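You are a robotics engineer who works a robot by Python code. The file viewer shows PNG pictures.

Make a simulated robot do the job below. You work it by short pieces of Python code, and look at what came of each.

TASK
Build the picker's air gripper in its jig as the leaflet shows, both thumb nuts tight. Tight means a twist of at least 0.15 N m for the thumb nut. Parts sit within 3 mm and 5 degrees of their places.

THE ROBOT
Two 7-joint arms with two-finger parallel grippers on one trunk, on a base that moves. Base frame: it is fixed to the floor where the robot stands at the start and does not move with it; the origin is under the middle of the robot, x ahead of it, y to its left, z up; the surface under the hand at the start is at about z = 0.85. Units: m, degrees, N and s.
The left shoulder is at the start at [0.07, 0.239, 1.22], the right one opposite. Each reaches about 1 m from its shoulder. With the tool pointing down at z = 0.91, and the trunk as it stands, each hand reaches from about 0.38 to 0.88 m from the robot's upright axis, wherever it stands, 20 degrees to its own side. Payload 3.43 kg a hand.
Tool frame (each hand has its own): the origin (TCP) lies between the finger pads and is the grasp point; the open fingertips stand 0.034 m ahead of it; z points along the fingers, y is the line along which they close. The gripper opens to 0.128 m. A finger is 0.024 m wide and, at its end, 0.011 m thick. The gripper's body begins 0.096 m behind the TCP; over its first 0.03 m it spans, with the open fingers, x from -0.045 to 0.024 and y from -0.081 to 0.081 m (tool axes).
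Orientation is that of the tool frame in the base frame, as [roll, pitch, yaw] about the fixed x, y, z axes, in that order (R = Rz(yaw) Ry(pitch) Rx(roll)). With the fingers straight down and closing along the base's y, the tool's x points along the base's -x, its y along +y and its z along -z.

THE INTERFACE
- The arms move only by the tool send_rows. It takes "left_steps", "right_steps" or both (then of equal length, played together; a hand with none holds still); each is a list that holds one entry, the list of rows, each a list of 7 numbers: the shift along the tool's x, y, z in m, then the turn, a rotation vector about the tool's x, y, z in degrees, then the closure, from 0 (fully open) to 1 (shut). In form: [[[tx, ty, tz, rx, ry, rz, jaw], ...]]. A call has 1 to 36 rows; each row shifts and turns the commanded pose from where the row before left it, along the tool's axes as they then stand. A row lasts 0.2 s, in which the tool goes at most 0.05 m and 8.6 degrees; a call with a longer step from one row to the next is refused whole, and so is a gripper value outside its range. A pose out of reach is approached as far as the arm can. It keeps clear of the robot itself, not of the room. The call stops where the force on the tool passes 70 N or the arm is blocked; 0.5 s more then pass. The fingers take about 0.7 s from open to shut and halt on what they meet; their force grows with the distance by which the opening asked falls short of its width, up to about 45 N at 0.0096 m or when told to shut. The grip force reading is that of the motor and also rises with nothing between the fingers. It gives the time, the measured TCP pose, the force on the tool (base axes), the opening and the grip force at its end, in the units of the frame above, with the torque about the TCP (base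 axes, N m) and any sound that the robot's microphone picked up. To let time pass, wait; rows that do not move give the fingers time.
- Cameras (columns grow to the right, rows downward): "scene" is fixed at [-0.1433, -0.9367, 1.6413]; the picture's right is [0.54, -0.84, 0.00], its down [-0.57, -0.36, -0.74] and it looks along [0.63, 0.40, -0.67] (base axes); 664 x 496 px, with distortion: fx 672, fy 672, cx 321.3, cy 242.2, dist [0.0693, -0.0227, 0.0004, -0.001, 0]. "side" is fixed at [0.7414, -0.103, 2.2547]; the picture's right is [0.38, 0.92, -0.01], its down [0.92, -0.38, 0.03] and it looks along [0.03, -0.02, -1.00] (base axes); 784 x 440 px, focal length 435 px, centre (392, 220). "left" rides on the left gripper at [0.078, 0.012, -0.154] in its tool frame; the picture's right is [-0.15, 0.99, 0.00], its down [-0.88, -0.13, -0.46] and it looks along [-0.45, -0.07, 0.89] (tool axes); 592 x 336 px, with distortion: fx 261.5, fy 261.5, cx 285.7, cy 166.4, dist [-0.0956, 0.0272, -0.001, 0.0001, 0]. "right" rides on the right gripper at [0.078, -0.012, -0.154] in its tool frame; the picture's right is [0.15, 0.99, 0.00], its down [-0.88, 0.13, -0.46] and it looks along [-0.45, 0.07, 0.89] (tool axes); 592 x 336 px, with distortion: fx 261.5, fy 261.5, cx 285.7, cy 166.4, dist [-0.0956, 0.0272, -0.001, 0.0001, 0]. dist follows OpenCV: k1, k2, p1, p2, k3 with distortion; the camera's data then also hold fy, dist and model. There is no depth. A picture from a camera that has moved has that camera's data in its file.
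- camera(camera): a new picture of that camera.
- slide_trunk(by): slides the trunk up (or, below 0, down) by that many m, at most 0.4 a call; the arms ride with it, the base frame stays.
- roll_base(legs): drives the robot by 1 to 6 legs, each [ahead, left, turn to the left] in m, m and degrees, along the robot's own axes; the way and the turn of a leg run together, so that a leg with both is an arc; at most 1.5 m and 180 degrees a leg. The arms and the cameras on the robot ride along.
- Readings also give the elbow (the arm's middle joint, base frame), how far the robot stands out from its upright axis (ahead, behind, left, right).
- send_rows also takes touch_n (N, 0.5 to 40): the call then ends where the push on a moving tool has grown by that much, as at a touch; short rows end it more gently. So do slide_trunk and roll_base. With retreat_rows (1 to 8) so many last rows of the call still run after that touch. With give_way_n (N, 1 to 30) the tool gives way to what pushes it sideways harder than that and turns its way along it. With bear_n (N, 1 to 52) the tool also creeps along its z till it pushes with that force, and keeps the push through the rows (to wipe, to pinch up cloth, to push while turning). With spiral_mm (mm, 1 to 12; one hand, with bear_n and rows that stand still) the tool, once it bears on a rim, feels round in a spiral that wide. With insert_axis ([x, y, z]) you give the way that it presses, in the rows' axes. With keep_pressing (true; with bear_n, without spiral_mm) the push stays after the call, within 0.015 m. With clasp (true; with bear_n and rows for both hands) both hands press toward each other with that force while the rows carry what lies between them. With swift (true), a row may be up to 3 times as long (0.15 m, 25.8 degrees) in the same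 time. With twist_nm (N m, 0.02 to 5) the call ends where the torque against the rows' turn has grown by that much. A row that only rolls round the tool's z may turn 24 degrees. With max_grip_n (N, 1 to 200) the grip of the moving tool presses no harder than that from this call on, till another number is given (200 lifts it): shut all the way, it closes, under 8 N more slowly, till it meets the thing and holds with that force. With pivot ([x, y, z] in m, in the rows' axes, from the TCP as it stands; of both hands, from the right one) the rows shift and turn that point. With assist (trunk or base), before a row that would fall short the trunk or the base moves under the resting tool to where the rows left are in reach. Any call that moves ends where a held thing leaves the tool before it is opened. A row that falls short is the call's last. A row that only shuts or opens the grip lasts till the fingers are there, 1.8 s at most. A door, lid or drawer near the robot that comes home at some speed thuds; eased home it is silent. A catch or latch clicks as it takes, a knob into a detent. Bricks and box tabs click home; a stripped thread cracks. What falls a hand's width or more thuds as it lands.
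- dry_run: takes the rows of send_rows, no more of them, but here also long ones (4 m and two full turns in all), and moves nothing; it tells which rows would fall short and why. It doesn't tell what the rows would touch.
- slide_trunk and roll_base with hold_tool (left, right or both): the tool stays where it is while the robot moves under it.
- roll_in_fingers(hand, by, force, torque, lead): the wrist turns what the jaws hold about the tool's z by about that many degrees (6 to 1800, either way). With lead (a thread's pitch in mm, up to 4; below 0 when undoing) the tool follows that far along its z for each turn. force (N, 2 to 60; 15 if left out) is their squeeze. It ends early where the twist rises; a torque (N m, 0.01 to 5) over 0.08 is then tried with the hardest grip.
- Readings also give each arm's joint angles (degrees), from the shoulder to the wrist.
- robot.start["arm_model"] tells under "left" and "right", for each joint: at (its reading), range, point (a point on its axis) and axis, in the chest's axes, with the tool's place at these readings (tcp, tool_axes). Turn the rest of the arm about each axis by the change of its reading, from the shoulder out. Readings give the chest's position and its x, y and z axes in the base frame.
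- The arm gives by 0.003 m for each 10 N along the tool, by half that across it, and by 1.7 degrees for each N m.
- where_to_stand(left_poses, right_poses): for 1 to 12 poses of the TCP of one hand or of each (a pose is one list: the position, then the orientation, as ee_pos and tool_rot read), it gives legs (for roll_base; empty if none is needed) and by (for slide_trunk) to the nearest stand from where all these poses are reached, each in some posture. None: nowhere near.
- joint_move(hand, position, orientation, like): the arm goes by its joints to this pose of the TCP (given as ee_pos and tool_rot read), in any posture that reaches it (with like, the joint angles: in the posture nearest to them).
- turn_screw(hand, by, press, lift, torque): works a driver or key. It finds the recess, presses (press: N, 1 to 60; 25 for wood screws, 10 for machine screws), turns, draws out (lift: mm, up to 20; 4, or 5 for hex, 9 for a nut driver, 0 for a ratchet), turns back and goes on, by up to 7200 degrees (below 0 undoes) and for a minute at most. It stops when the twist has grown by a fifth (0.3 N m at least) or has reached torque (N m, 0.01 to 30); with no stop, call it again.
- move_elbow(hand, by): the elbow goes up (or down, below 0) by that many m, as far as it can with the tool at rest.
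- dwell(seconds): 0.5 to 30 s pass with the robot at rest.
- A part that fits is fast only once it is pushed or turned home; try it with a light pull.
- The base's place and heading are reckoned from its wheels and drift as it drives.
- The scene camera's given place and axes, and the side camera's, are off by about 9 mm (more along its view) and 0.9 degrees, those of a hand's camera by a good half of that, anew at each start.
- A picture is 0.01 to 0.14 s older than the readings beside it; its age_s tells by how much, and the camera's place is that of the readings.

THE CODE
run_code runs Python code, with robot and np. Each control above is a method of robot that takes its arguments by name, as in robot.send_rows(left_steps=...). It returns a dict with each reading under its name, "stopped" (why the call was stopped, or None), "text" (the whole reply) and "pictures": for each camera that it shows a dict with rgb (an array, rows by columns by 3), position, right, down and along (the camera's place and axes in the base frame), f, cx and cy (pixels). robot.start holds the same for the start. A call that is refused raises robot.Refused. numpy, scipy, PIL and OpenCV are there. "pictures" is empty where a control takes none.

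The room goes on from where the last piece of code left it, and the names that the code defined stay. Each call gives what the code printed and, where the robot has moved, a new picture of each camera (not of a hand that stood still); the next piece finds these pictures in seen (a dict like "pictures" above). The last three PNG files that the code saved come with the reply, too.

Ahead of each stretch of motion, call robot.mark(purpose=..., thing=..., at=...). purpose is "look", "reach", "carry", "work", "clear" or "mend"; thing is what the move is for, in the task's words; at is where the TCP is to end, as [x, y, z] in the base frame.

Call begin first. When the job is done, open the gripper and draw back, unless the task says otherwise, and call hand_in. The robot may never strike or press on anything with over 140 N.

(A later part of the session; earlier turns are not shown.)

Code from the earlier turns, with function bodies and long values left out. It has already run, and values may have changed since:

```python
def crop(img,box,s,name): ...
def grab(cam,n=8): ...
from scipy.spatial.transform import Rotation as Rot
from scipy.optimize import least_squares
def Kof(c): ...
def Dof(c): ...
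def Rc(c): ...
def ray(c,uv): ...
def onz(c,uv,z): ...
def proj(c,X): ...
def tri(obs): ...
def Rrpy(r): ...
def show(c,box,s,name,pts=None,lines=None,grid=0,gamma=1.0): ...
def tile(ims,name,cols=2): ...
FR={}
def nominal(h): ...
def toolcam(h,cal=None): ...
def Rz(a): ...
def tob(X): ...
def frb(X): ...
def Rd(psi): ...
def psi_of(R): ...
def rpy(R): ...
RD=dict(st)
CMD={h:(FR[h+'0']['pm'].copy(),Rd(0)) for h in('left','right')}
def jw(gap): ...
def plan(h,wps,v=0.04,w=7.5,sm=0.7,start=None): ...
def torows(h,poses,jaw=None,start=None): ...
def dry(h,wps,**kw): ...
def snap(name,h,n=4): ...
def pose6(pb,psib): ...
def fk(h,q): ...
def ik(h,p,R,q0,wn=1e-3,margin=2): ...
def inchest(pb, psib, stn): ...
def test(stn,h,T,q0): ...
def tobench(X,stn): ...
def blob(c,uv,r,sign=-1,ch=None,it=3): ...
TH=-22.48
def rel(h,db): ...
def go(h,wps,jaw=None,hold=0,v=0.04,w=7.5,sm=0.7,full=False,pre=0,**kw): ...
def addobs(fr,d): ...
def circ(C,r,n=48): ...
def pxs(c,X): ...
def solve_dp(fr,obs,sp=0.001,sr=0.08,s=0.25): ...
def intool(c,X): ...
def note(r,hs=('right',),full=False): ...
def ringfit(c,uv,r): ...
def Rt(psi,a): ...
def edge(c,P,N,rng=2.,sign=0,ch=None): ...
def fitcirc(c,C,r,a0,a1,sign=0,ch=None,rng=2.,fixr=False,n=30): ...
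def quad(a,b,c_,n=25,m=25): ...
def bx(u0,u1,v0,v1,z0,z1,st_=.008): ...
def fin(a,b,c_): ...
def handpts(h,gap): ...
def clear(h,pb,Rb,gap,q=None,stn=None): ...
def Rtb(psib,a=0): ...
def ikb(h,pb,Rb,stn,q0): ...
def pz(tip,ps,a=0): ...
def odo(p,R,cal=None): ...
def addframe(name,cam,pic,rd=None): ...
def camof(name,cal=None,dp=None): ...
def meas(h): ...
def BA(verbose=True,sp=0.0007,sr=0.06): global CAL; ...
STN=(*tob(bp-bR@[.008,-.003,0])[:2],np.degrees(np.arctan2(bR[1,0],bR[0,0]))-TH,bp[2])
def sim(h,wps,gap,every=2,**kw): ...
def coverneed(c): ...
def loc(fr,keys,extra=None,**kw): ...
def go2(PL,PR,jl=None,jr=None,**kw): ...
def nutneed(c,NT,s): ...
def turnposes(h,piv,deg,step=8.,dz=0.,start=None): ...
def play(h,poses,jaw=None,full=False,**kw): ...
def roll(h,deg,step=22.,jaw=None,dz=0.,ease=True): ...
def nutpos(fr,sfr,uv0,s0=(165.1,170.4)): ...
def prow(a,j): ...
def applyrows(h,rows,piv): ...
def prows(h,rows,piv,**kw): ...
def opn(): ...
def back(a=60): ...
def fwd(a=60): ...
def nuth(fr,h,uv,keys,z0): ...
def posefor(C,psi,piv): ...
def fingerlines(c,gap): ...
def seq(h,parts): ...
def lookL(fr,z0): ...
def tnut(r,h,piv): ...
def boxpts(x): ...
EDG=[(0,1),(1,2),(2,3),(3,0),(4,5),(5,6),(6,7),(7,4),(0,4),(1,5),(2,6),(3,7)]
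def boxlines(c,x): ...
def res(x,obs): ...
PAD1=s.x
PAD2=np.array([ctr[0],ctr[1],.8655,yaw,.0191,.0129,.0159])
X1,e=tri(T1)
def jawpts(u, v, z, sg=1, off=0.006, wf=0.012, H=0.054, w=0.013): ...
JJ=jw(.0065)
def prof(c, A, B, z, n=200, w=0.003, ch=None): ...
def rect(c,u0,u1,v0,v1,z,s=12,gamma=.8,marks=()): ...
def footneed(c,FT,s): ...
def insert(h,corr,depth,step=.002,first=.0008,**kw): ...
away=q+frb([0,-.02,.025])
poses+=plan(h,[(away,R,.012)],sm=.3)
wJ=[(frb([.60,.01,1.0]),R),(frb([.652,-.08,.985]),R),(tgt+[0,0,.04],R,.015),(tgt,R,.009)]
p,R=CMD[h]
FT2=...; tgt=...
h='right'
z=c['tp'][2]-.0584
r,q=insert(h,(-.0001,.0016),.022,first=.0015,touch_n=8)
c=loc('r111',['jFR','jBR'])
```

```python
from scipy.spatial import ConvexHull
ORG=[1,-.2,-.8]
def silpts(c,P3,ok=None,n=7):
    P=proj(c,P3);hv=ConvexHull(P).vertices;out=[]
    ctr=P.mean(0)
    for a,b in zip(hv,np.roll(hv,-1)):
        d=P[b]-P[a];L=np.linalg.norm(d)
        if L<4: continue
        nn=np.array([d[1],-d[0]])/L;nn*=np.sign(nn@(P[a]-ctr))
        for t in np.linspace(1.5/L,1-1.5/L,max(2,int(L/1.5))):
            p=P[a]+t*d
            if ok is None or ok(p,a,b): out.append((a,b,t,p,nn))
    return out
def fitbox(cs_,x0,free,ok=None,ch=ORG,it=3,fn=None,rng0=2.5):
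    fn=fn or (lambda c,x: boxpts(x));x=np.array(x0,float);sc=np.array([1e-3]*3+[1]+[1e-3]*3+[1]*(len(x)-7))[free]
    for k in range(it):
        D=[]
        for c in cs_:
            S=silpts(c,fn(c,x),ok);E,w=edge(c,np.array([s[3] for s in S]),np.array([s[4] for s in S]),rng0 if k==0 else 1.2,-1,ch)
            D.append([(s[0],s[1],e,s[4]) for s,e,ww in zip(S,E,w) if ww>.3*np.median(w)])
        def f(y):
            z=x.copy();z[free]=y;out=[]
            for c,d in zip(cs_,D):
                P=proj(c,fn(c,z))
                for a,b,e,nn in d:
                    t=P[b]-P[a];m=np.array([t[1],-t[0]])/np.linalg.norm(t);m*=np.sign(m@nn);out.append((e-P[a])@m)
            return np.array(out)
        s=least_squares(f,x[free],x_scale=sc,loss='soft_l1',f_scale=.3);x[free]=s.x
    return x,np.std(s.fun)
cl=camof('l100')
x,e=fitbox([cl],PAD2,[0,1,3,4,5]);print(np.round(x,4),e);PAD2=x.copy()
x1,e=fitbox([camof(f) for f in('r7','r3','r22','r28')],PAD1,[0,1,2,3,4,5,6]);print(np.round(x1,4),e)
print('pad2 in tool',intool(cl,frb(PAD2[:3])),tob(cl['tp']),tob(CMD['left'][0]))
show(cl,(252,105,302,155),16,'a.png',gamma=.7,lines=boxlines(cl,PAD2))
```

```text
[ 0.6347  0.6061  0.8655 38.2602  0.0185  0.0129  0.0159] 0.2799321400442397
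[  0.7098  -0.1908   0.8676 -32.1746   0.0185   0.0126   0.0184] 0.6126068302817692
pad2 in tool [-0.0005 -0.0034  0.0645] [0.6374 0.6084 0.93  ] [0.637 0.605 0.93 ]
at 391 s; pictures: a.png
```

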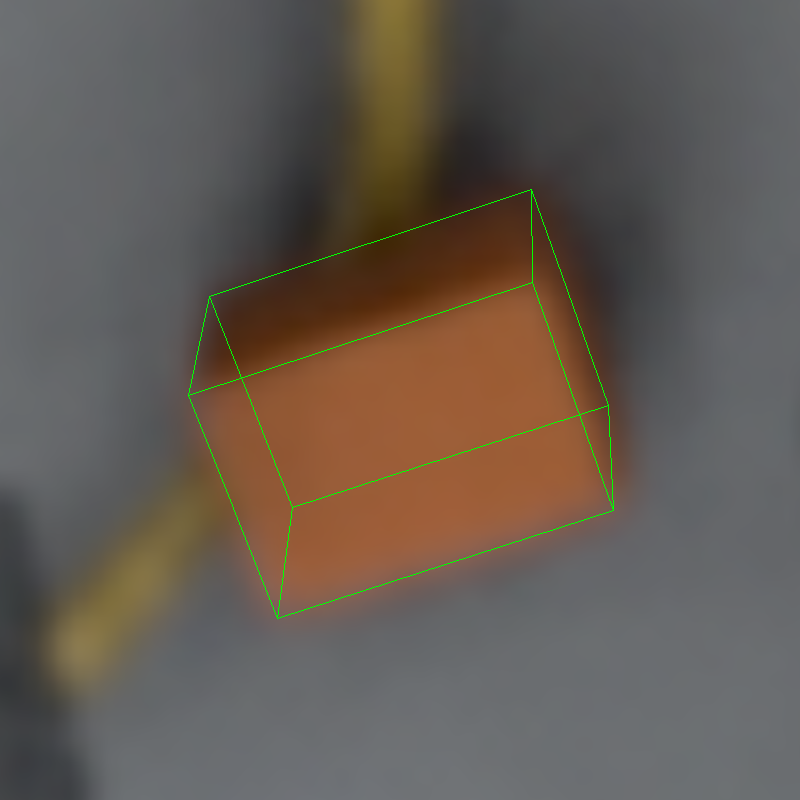

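```python
h='right'
CMD[h]=(np.r_[CMD[h][0][:2],.9688],CMD[h][1]);p,R=CMD[h]
away=p+frb([0,-.02,.028])
robot.mark(purpose='clear',thing='jaw',at=[float(x) for x in away])
r=go(h,[(away,R,.012)],jaw=jw(.034),pre=1,sm=.3)
c=snap('r112','right');c=loc('r112',['jFR','jBR'])
tL=frb([.6345,.6043,.8915]);tR=frb([.7105,-.1925,.8918])
wl=[(frb([.6365,.6045,.906]),-59+TH,.008),(tL,-51.7+TH,.005)]
wr=[(frb([.62,-.04,1.0]),80+TH),(frb([.705,-.18,.965]),60+TH),(tR+[0,0,.035],57.6+TH,.018),(tR,57.6+TH,.008)]
PLs=plan('left',wl,sm=.5);PRs=plan('right',wr,sm=.6)
q=np.array(RD['left_joint angles'])
for p_,R_ in PLs:
    Rb=Rz(-TH)@R_;q,e=ikb('left',tob(p_)+[0,.002,0],Rb,STN,q);print(np.round(tob(p_),3),round(psi_of(R_)-TH),clear('left',tob(p_)+[0,.002,0],Rb,.034,q,STN)[:50])
print(len(PLs),len(PRs),robot.dry_run(right_steps=[torows('right',PRs)])['text'])
show(c,(240,80,330,220),7,'b.png',gamma=.7,grid=10)
```

```text
right t 393.0 p [ 0.5426 -0.1699  0.9989] b [0.5663 0.0505 0.9989] psi 67.80 err mm [-0.4  0.6  2.1] rot [ 0.21 -0.23  0.78] F [-0.4, -0.8, 0.5] T [0.01, 0.02, 0.0] gap 0.0343 gf 0.0
r112 cam-vs-reading mm [-0.5  0.5 -1.3] [-0.04 -0.05 -0.09]
r112 dp [ 0.4  -1.19 -0.89] [-0.01 -0.01 -0.01] res {'jFR': [0.21, 0.0], 'jBR': [-0.15, 0.08]}
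  tcp b [0.5668 0.0497 0.9974] minus CMD [-0.1 -0.4  0.6] psi 67.75
[0.637 0.605 0.926] -62 chute 31 valve 27 | arm chute 61 q [  83.   52. -1
[0.637 0.605 0.919] -61 chute 30 valve 27 | arm chute 57 q [  82.   52. -1
[0.637 0.605 0.911] -60 chute 29 valve 27 | arm chute 53 q [  81.   52. -1
[0.636 0.604 0.904] -58 chute 29 valve 28 | arm chute 49 q [  80.   51. -1
[0.635 0.604 0.899] -55 chute 28 valve 28 | arm chute 46 q [  79.   51. -1
[0.635 0.604 0.894] -53 chute 26 valve 30 | arm chute 43 q [  79.   51. -1
[0.634 0.604 0.892] -52 chute 26 valve 30 | arm chute 42 q [  78.   51. -1
7 15 every row is in reach
at 393 s; pictures: scene, right, side, b.png
```

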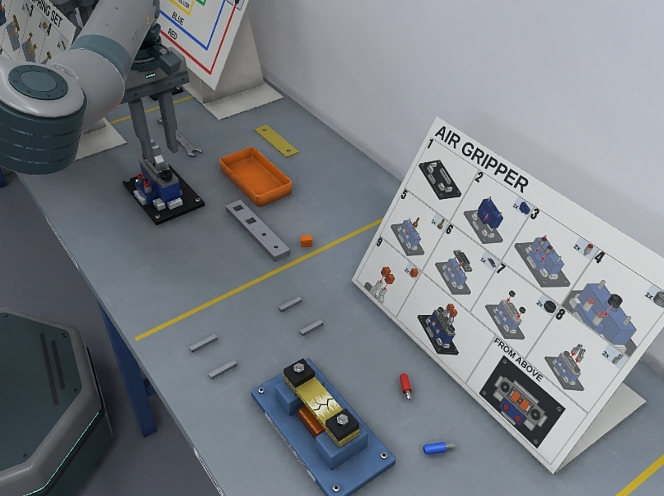

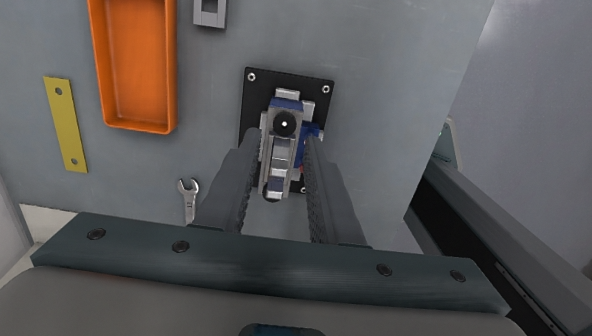

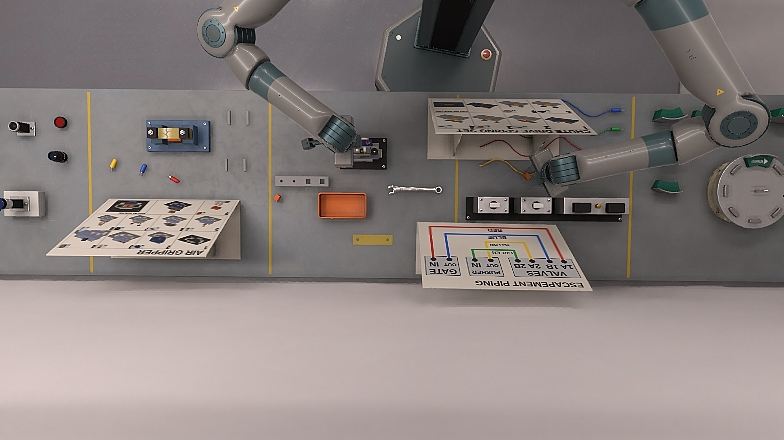

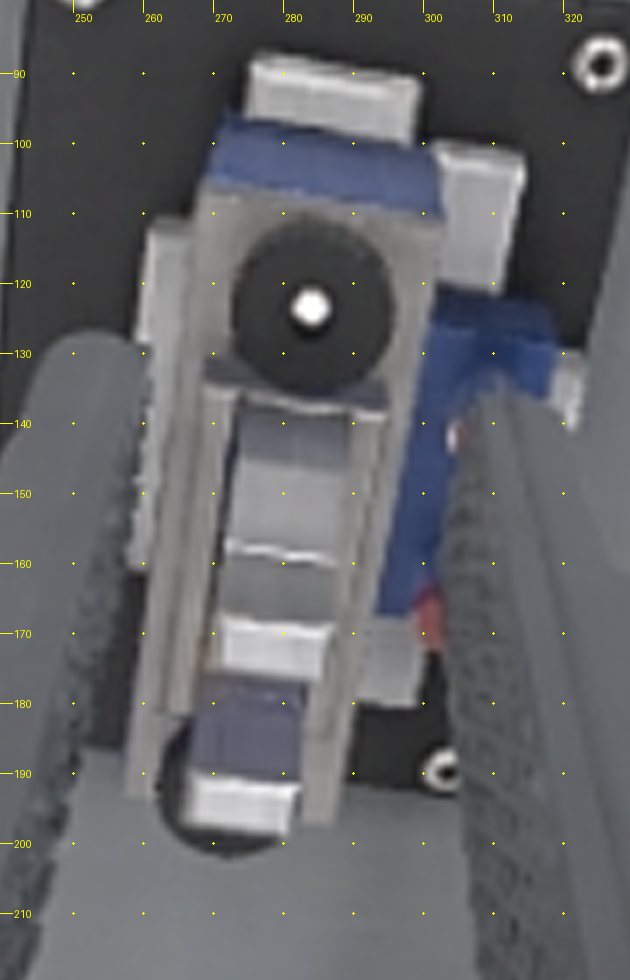

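```python
robot.mark(purpose='reach',thing='pad',at=[float(x) for x in tR])
PLs=[CMD['left']]*(len(PRs)-len(PLs))+PLs
r=go2(PLs,PRs);print(r.get('stopped'))
c=snap('r113','right');cl=snap('l113','left');addframe('s113','scene',grab('scene'))
xr,e=fitbox([c],PAD1,[0,1,3,4,5],rng0=4);print(np.round(xr,4),e,intool(c,frb(xr[:3])),psi_of(c['tR'])-TH)
xl,e=fitbox([cl],PAD2,[0,1,3,4,5],rng0=4);print(np.round(xl,4),e,intool(cl,frb(xl[:3])),psi_of(cl['tR'])-TH)
tile([show(c,(245,115,320,180),10,None,gamma=.7,lines=boxlines(c,xr),grid=10),show(cl,(245,115,320,180),10,None,gamma=.7,lines=boxlines(cl,xl),grid=10)],'a.png',2)
show(camof('s113'),(120,125,190,190),12,'c.png',gamma=.7,grid=10)
```

```text
left t 396.6 p [0.8201 0.3186 0.8919] b [0.636  0.608  0.8919] psi -74.00 err mm [2.8 2.9 0.4] rot [-0.11  0.27  0.18] F [0.3, 0.5, -0.6] T [0.05, -0.01, 0.01] gap 0.034 gf 0.1
right t 396.6 p [ 0.5867 -0.4487  0.8921] b [ 0.7137 -0.1903  0.8921] psi 35.80 err mm [3.8 0.8 0.3] rot [ 0.17 -0.13  0.68] F [-0.5, -0.4, 0.1] T [0.02, 0.03, -0.02] gap 0.0343 gf 0.1
None
r113 cam-vs-reading mm [-0.6 -0.5 -0.3] [ 0.1   0.04 -0.05]
l113 cam-vs-reading mm [-0.9 -0.6 -0.3] [-0.1  -0.11 -0.1 ]
[  0.7102  -0.1903   0.8639 -31.5945   0.0194   0.0133   0.0159] 0.0856709554608509 [0.0015 0.003  0.028 ] 58.24871935115799
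[ 0.635   0.6063  0.8655 38.1821  0.0189  0.0133  0.0159] 0.20217625668053743 [-0.0005 -0.0011  0.0262] -51.574778925035005
at 397 s; pictures: scene, right, left, side, a.png, c.png
```

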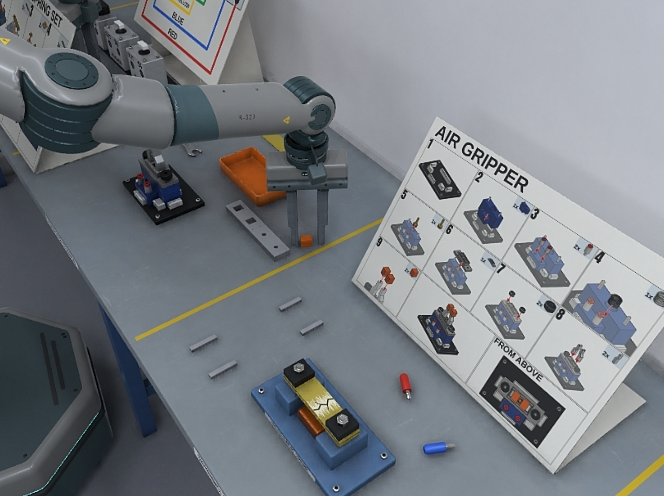

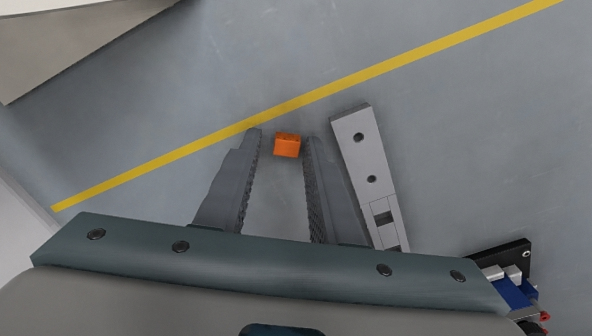

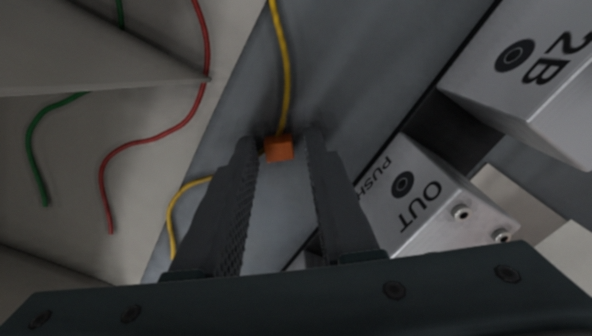

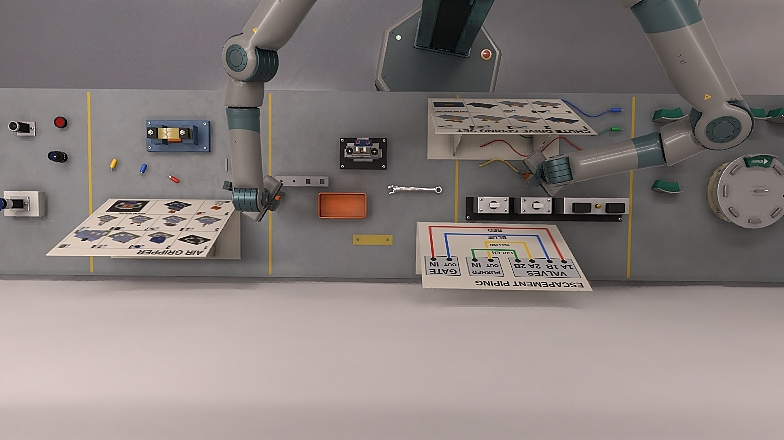

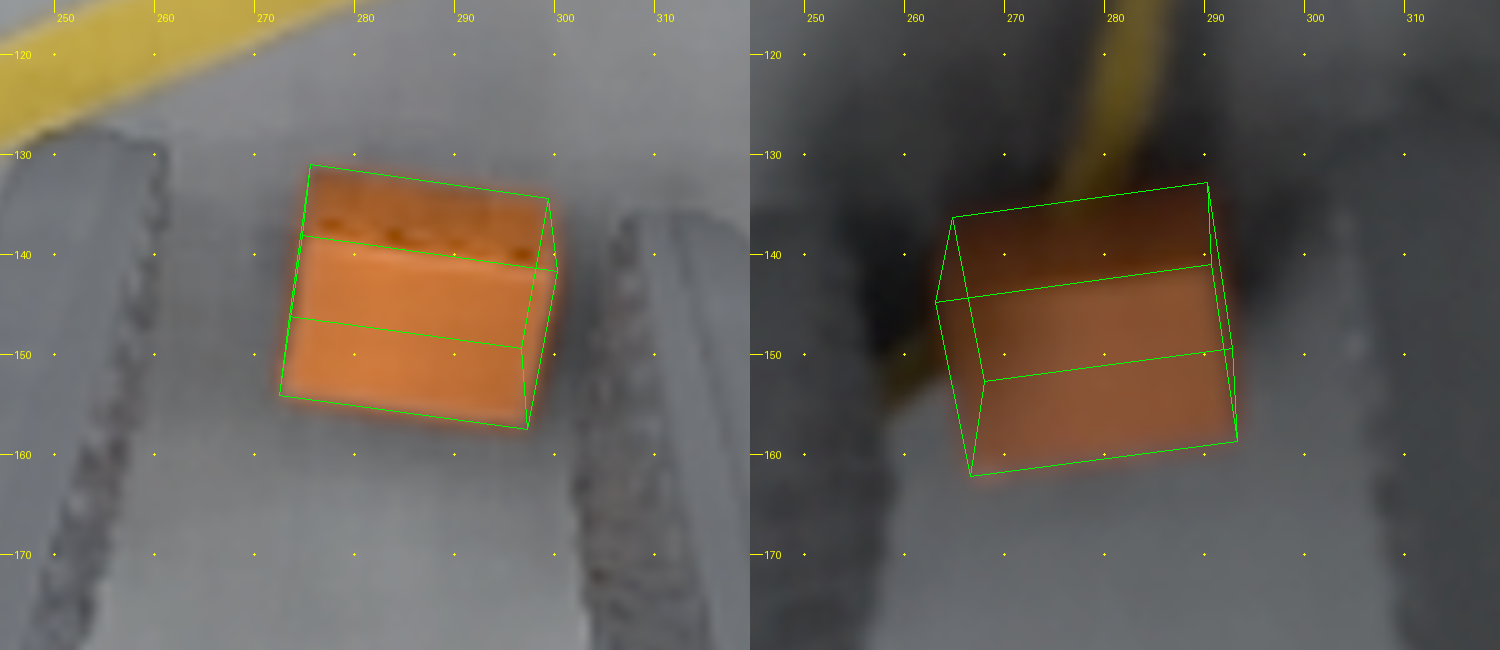

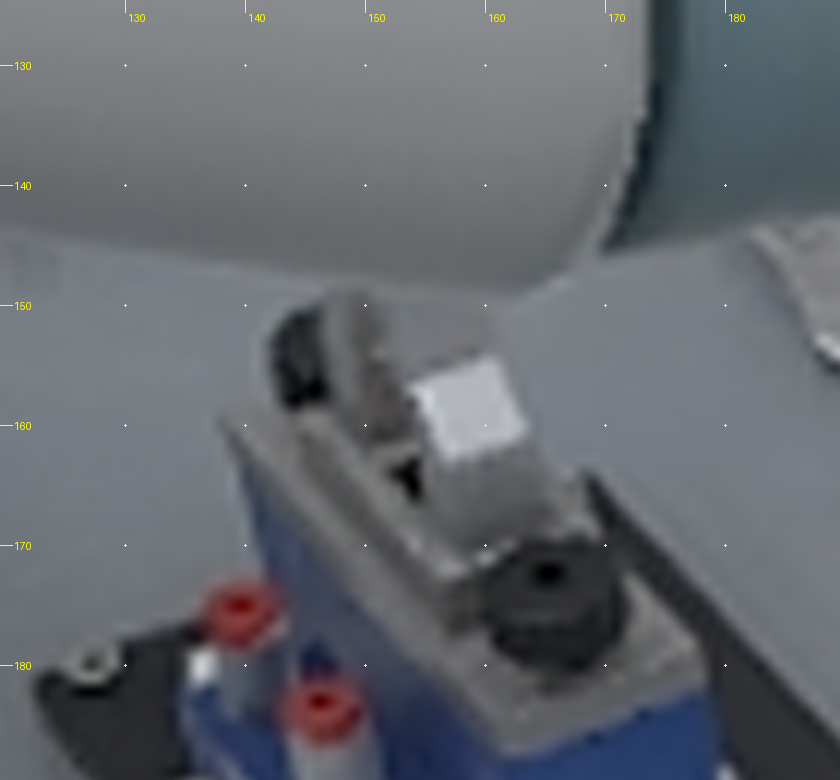

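```python
pr,Rr=CMD['right'];pl,Rl=CMD['left']
qr=pr+Rr@[.0005,.003,0];ql=pl+Rl@[0,-.001,0]
JP=jw(.0135)
r=go2([(ql,Rl)]*3,[(qr,Rr)]*3,jl=[(2,JP)],jr=[(2,JP)])
c=snap('r114','right');cl=snap('l114','left')
def padtool(c,x):
    # x: tool x,y,z of the top's centre, yaw about tool z, L (along y), W (along x), H, tilt about tool y
    Q=np.array([[a*x[5]/2,b*x[4]/2,k*x[6]] for k in(0,1) for a,b in((1,1),(-1,1),(-1,-1),(1,-1))])
    Q=Q@Rot.from_euler('yz',[x[7],x[3]],degrees=True).as_matrix().T+x[:3]
    return c['tp']+Q@c['tR'].T
def padlines(c,x):
    P=proj(c,padtool(c,x));return [P[list(e)] for e in EDG]
okx=lambda p,a,b:(a%4,b%4) in((0,3),(3,0),(1,2),(2,1))
PDR,e=fitbox([c],[.001,0,.026,0,.0192,.0132,.016,0],[0,5],ok=okx,fn=padtool);print(np.round(PDR,4),e)
PDL,e=fitbox([cl],[-.0005,0,.026,0,.0192,.0132,.016,0],[0,5],ok=okx,fn=padtool);print(np.round(PDL,4),e)
tile([show(c,(255,120,310,175),12,None,gamma=.7,lines=padlines(c,PDR),grid=10),show(cl,(255,120,310,175),12,None,gamma=.7,lines=padlines(cl,PDL),grid=10)],'a.png',2)
tile([rect(camof(f),.552,.582,.055,.11,.9645,s=18) for f in('r107','r110','r112')],'b.png',1)
```

```text
left t 397.7 p [0.8168 0.3188 0.8927] b [0.6329 0.6069 0.8927] psi -74.10 err mm [0.5 3.3 1.2] rot [-0.11  0.27  0.08] F [-1.0, 0.3, 0.1] T [0.01, 0.03, -0.02] gap 0.0192 gf 27.7
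right t 397.7 p [ 0.585  -0.4469  0.8917] b [ 0.7114 -0.1893  0.8917] psi 35.80 err mm [ 4.2  0.5 -0.1] rot [ 0.11 -0.05  0.68] F [0.1, -0.8, -0.1] T [0.01, -0.01, -0.05] gap 0.019 gf 26.0
r114 cam-vs-reading mm [-0.4 -0.6  0.4] [ 0.   -0.02 -0.17]
l114 cam-vs-reading mm [ 0.8 -1.  -0.3] [-0.08 -0.14  0.08]
[0.0012 0.     0.026  0.     0.0192 0.0133 0.016  0.    ] 0.10308195818829542
[-0.0015  0.      0.026   0.      0.0192  0.0131  0.016   0.    ] 0.5611248035688345
at 398 s; pictures: scene, right, left, side, a.png, b.png
```

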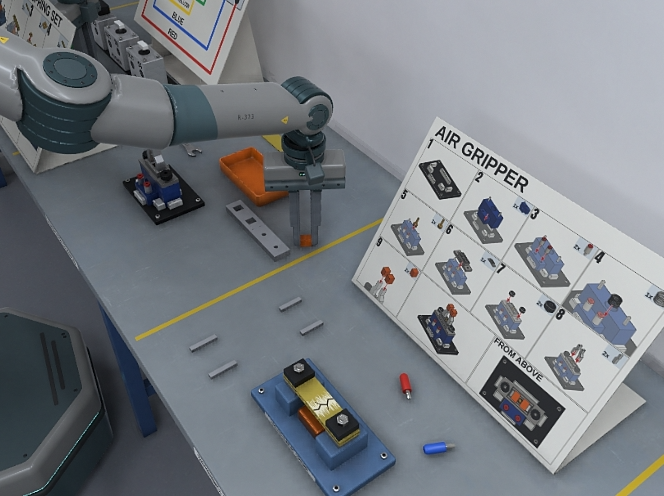

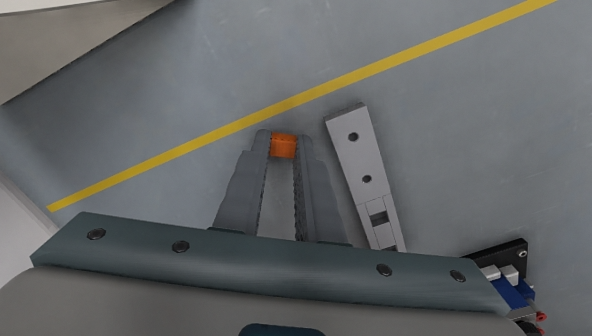

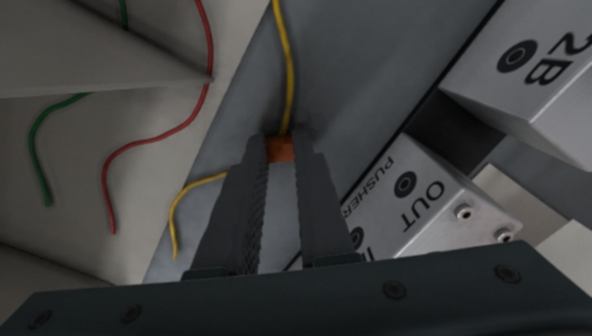

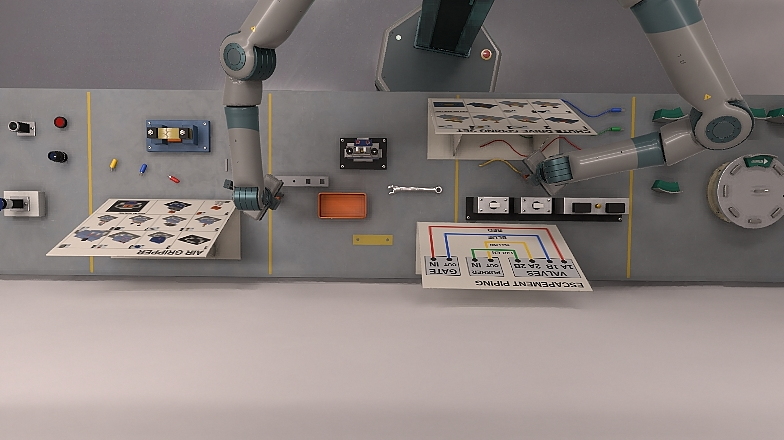

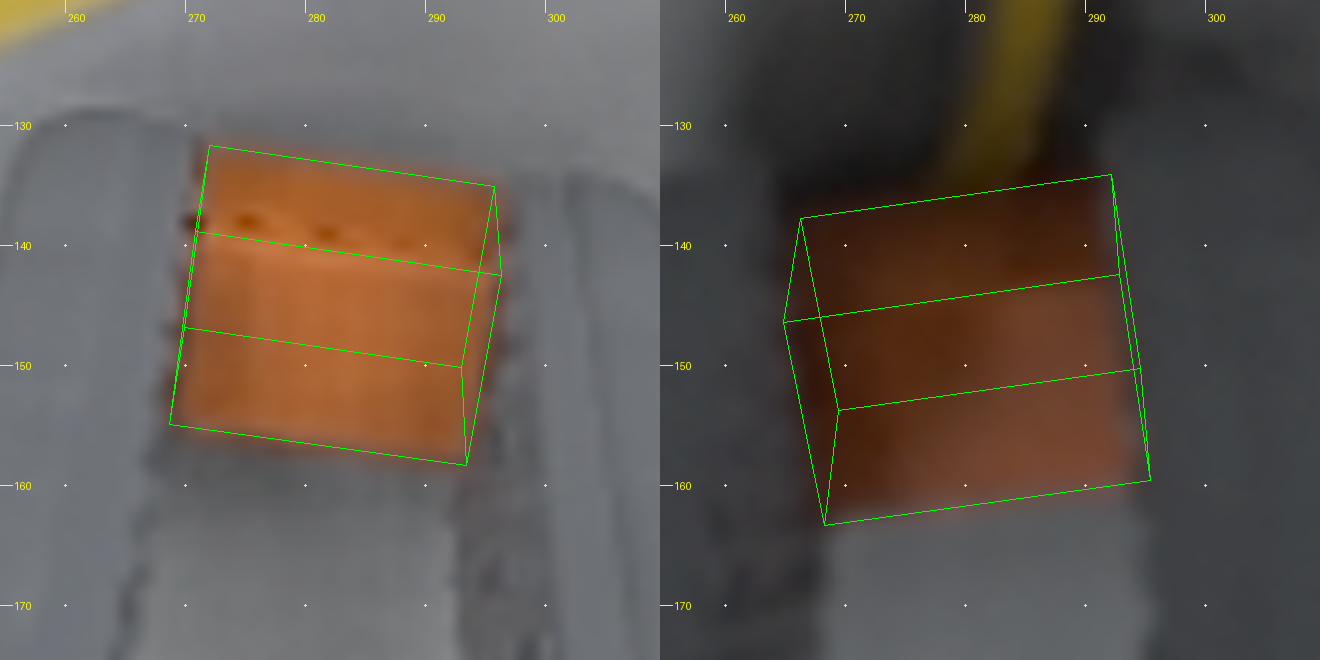

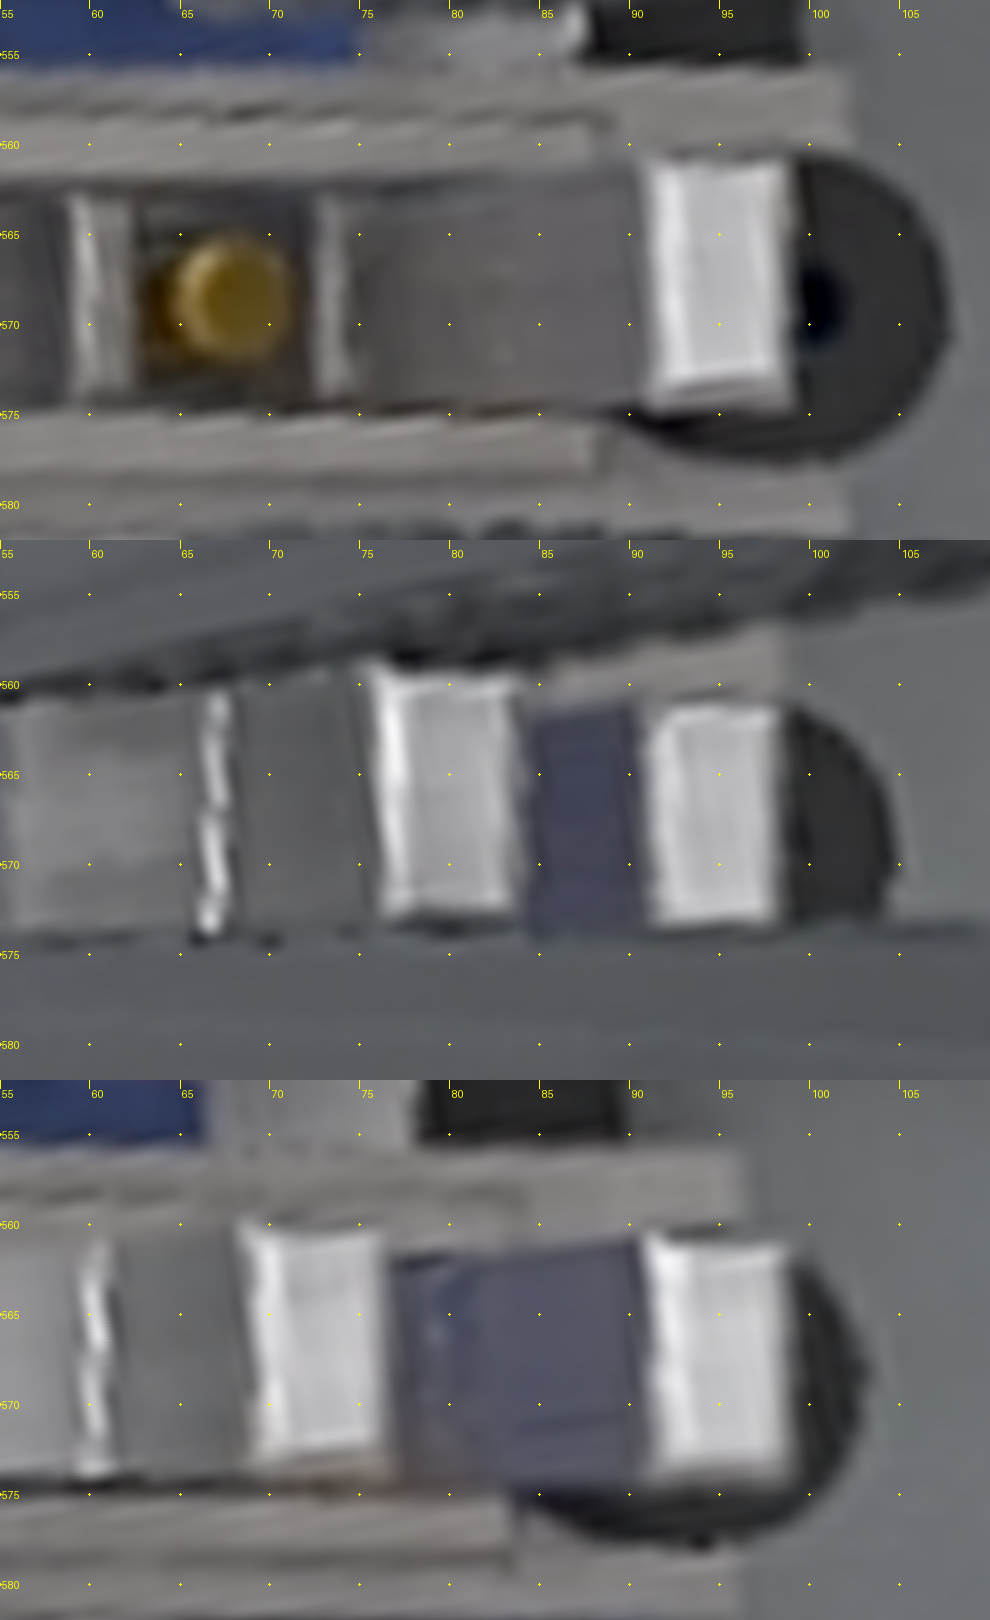

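```python
TIP={'R':frb([.567,.0726,.9645]),'L':frb([.5675,.0947,.9645])}
pr,Rr=CMD['right'];pl,Rl=CMD['left']
R2=Rd(90+TH-.6)
tR=frb([.567,.0735,1.0285])
wr=[(pr+[0,0,.03],Rr,.015),(frb([.68,-.14,1.02]),68+TH),(frb([.58,.045,1.045]),R2),(tR+[0,0,.008],R2,.02),(tR,R2,.008)]
wl=[(frb([.6365,.6045,.906]),-59+TH,.008),(frb([.637,.605,.93]),-62+TH,.015),(frb([.644,.603,.99]),-82+TH,.02),(frb([.650,.56,1.05]),-90+TH,.025),(frb([.652,.33,1.06]),-90+TH)]
PLs=plan('left',wl);PRs=plan('right',wr,sm=.6);print(len(PLs),len(PRs))
robot.mark(purpose='carry',thing='pad',at=[float(x) for x in tR-[0,0,.035]])
r=go2(PLs,PRs);print(r.get('stopped'))
c=snap('r115','right');cl=snap('l115','left');addframe('s115','scene',grab('scene'))
c=loc('r115',['jFR','jBR'])
PDR,e=fitbox([c],PDR,[0,5],ok=okx,fn=padtool);print(np.round(PDR,4),e)
PDL,e=fitbox([cl],PDL,[0,5],ok=okx,fn=padtool);print(np.round(PDL,4),e)
tile([show(c,(250,105,315,175),12,None,gamma=.7,lines=padlines(c,PDR),grid=10),show(cl,(255,120,310,175),12,None,gamma=.7,lines=padlines(cl,PDL),grid=10)],'a.png',2)
rect(c,.552,.582,.04,.095,.9645,s=18).save('b.png')
cs=camof('s115');P=proj(cs,padtool(c,PDR))
show(cs,(130,110,185,170),14,'c.png',gamma=.7,grid=10,lines=[P[list(e)] for e in EDG])
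```

```text
17 15
left t 402.5 p [0.7293 0.0567 1.0627] b [0.6523 0.3312 1.0627] psi -112.50 err mm [0.7 1.  2.7] rot [-0.3   0.09 -0.02] F [-0.2, 0.0, -0.1] T [-0.04, -0.01, 0.0] gap 0.0192 gf 27.5
right t 402.5 p [ 0.5526 -0.1478  1.0308] b [0.5671 0.0747 1.0308] psi 67.40 err mm [0.6 1.1 2.3] rot [ 0.08 -0.28  0.48] F [0.6, -0.3, 0.9] T [0.01, -0.02, 0.0] gap 0.019 gf 25.8
None
r115 cam-vs-reading mm [-1.6 -1.3 -0.5] [0.08 0.05 0.03]
l115 cam-vs-reading mm [-0.7  0.6 -0.1] [-0.01 -0.   -0.02]
r115 dp [-0.21 -0.43 -0.67] [-0.    0.   -0.02] res {'jFR': [0.2, -0.06], 'jBR': [-0.21, 0.11]}
  tcp b [0.5666 0.0734 1.0299] minus CMD [-0.4 -0.1  1.4] psi 67.40
[0.0013 0.     0.026  0.     0.0192 0.0132 0.016  0.    ] 0.08032624284870767
[-0.0015  0.      0.026   0.      0.0192  0.0129  0.016   0.    ] 0.10283255448369072
at 403 s; pictures: scene, right, left, side, a.png, b.png, c.png
```

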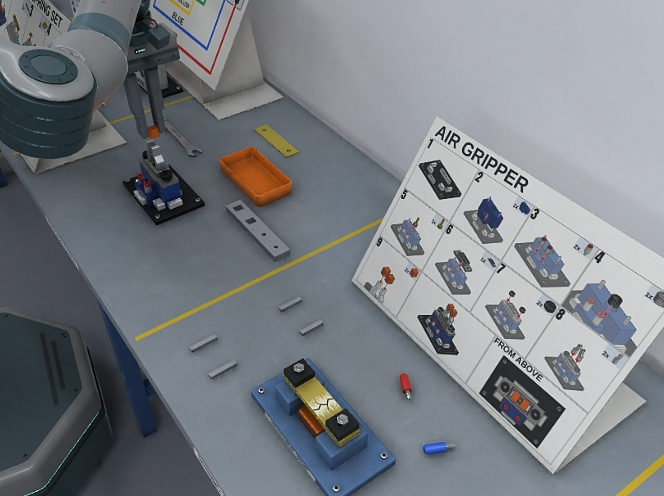

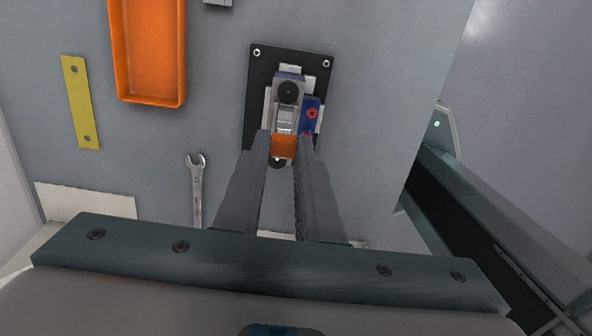

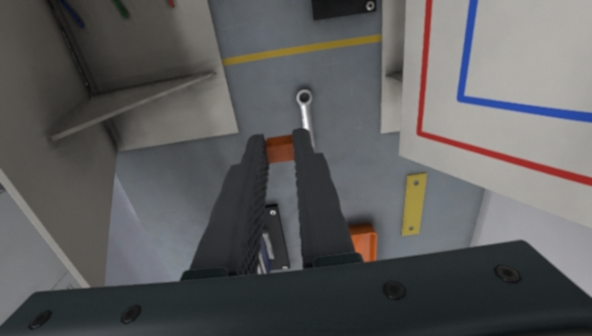

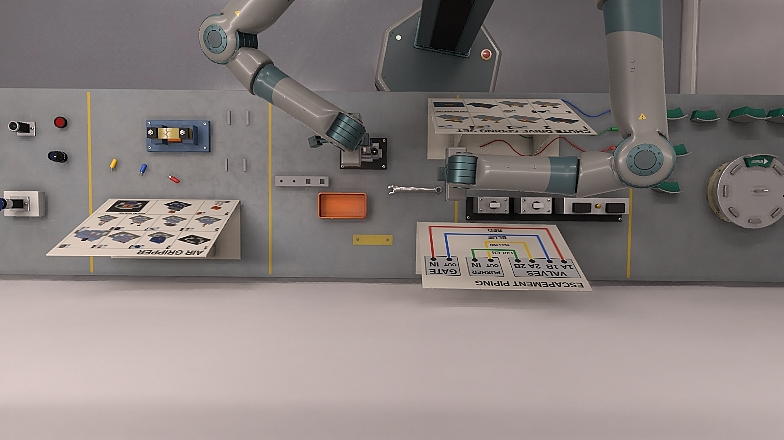

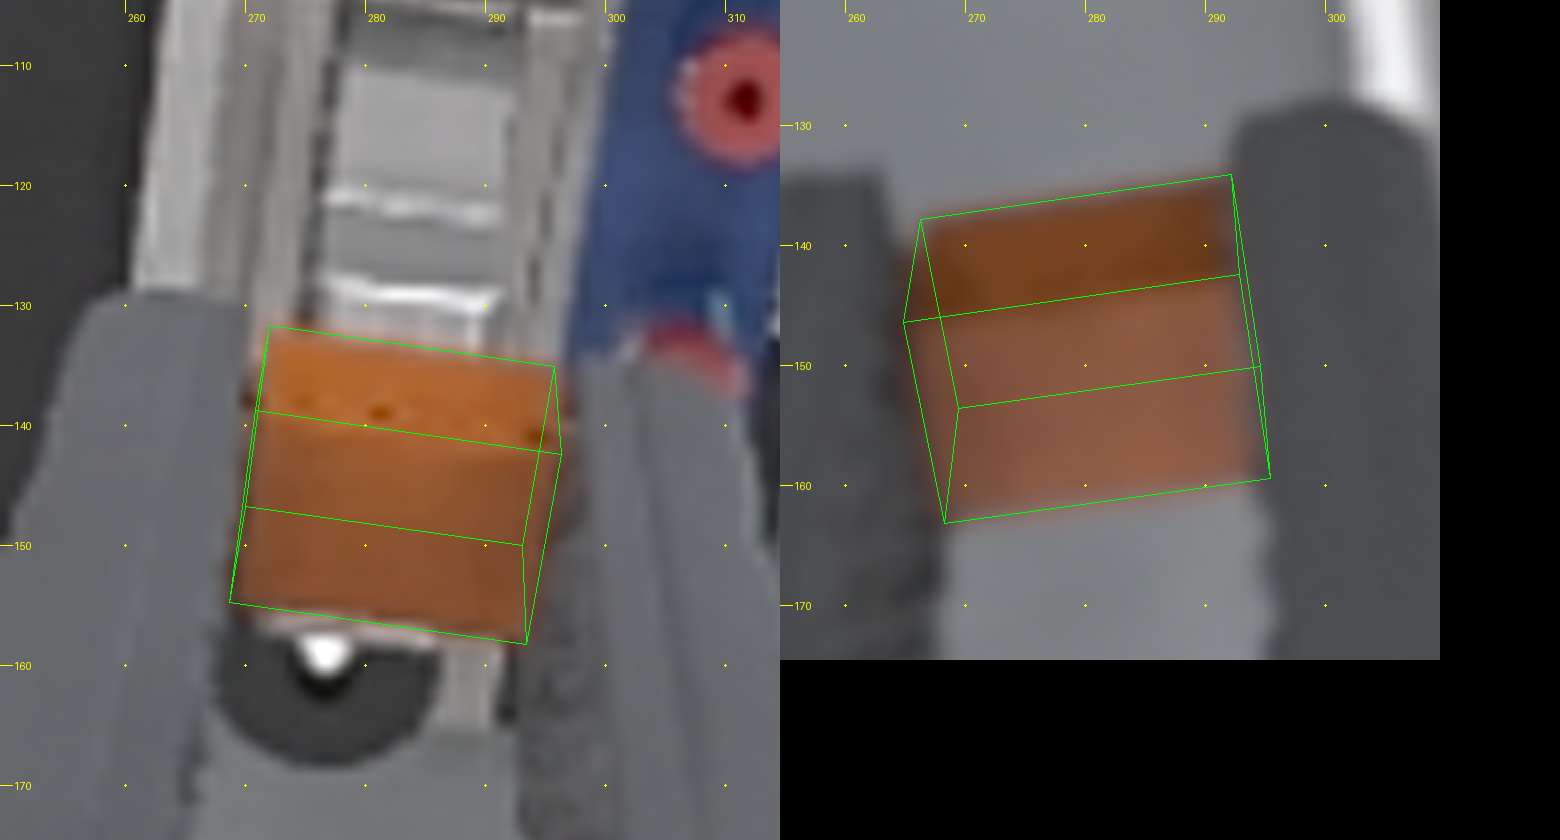

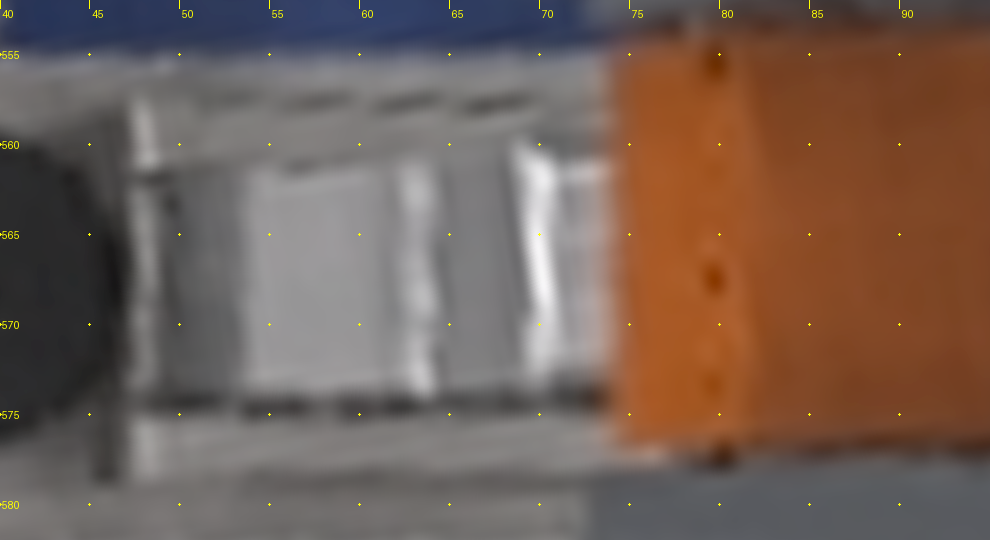

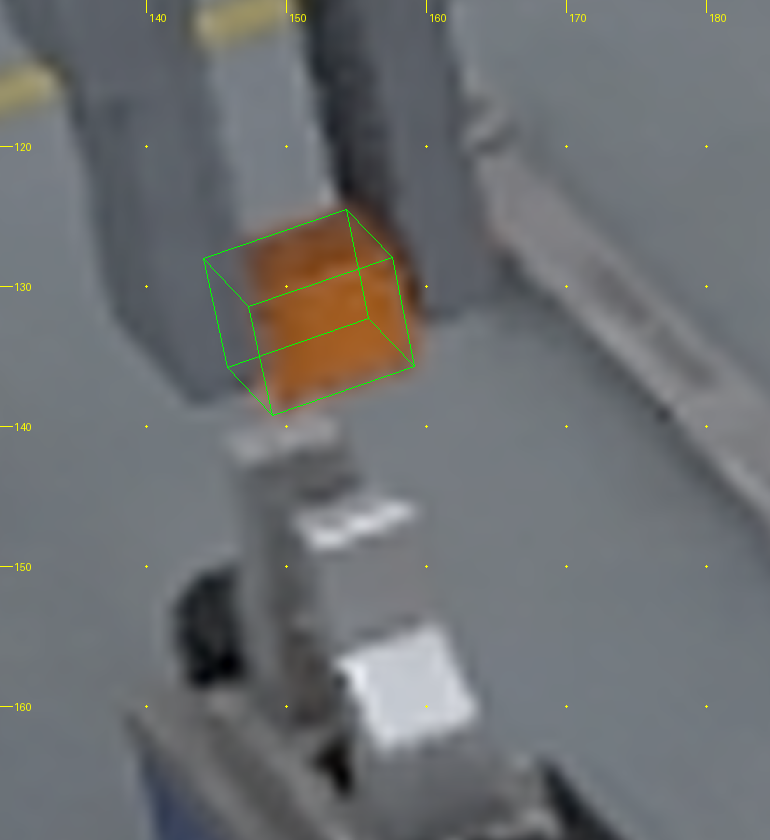

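```python
h='right'
def padneed(c,PD,s): return tob(TIP[s]-(c['tp']+c['tR']@[PD[0],PD[1],PD[2]+PD[6]]))
need=padneed(c,PDR,'R');print(need)
tgt=rel(h,[need[0]-.0004,need[1],need[2]+.003])
r=go(h,[(tgt,CMD[h][1],.007)],sm=.5)
c=snap('r116','right');c=loc('r116',['jFR','jBR'])
print('need',padneed(c,PDR,'R'),c['tR'][:,2])
rect(c,.552,.582,.04,.095,.9645,s=18).save('b.png')
```

```text
[ 0.0003  0.0004 -0.0234]
right t 403.8 p [ 0.553  -0.1464  1.0102] b [0.5669 0.0762 1.0102] psi 67.40 err mm [0.9 2.1 2. ] rot [ 0.08 -0.28  0.48] F [-0.1, -0.3, -0.3] T [0.0, 0.01, 0.01] gap 0.019 gf 25.6
r116 cam-vs-reading mm [-0.3 -0.9 -1.8] [0.01 0.01 0.07]
r116 dp [-0.31 -1.01 -0.68] [-0.01  0.   -0.01] res {'jFR': [0.16, 0.01], 'jBR': [-0.16, 0.07]}
  tcp b [0.567  0.0746 1.0086] minus CMD [0.2 0.7 0.5] psi 67.42
need [-0.0002 -0.0008 -0.0021] [ 0.0048  0.0013 -1.    ]
at 404 s; pictures: scene, right, side, b.png
```

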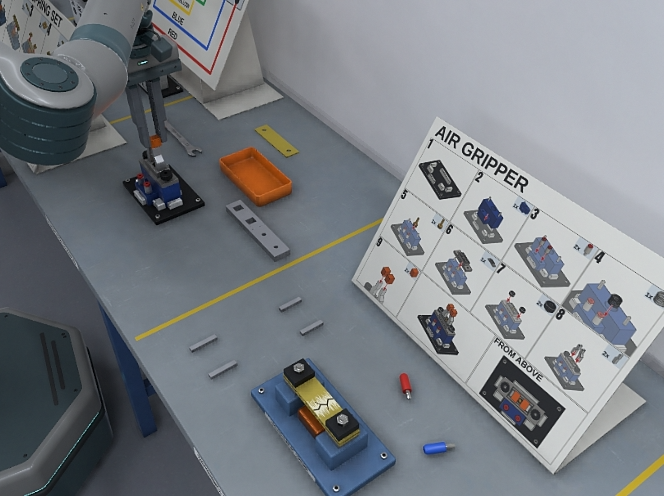

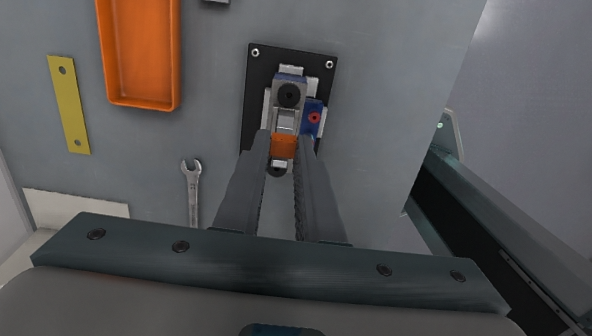

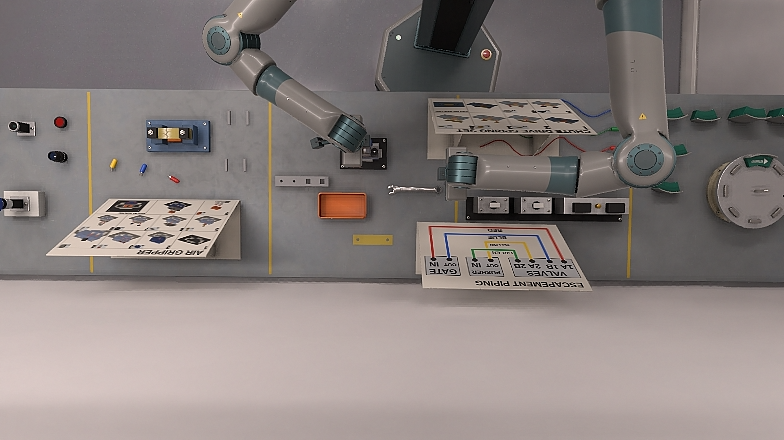

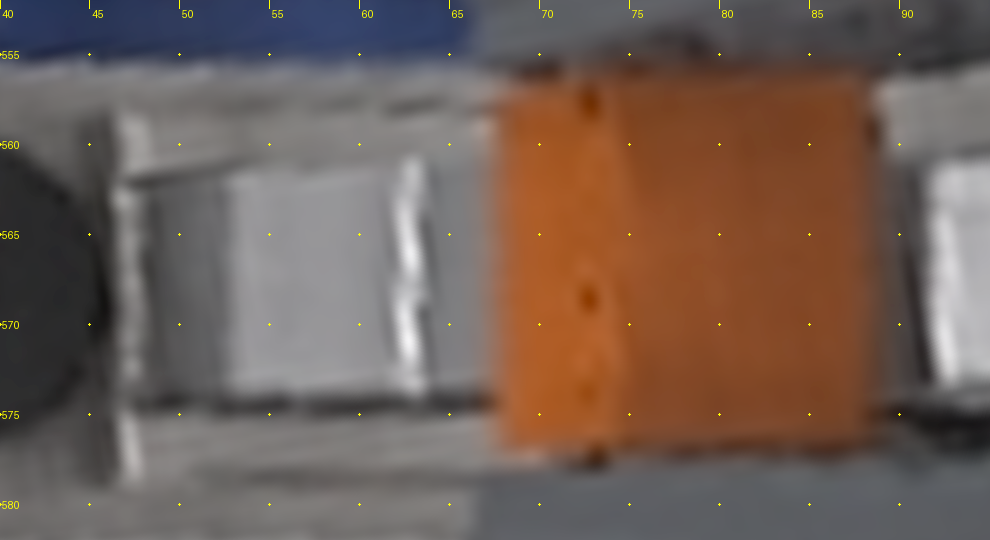

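```python
h='right'
r,q=insert(h,(-.0002,-.0008),.020,first=.0003,step=.0017,touch_n=7)
c=snap('r117','right');c=loc('r117',['jFR','jBR'])
print('need',padneed(c,PDR,'R'),r.get('stopped'))
x,e=fitbox([c],PDR,[0,5],ok=okx,fn=padtool);print(np.round(x,4),e)
addframe('s117','scene',grab('scene'))
show(c,(250,105,315,195),9,'a.png',gamma=.7,lines=padlines(c,PDR),grid=10)
show(camof('s117'),(130,120,185,180),14,'c.png',gamma=.7,grid=10)
```

```text
STOPPED: stopped in row 13 (right hand): the force on the tool changed by as much as was asked; the commanded pose now lies on the row's line, as far along as the tool got
right t 406.8 p [ 0.5529 -0.1476  0.9959] b [0.5674 0.075  0.9959] psi 67.50 err mm [1.4 1.5 7.7] rot [0.24 0.09 0.58] F [-1.3, 1.3, 1.9] T [0.04, 0.05, 0.02] gap 0.019 gf 26.2
HEARD snap
r117 cam-vs-reading mm [-0.9 -1.6 -0.5] [ 0.01 -0.14 -0.06]
r117 dp [ 0.12 -0.61 -0.93] [-0. -0. -0.] res {'jFR': [0.21, 0.04], 'jBR': [-0.19, 0.01]}
  tcp b [0.5676 0.0736 0.9947] minus CMD [0.9 0.5 6.5] psi 67.47
need [-0.0005  0.0001  0.0118] stopped in row 13 (right hand): the force on the tool changed by as much as was asked; the commanded pose now lies on the row's line, as far along as the tool got
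[0.0012 0.     0.026  0.     0.0192 0.0133 0.016  0.    ] 0.07391040994544999
at 407 s; pictures: scene, right, side, a.png, c.png
```

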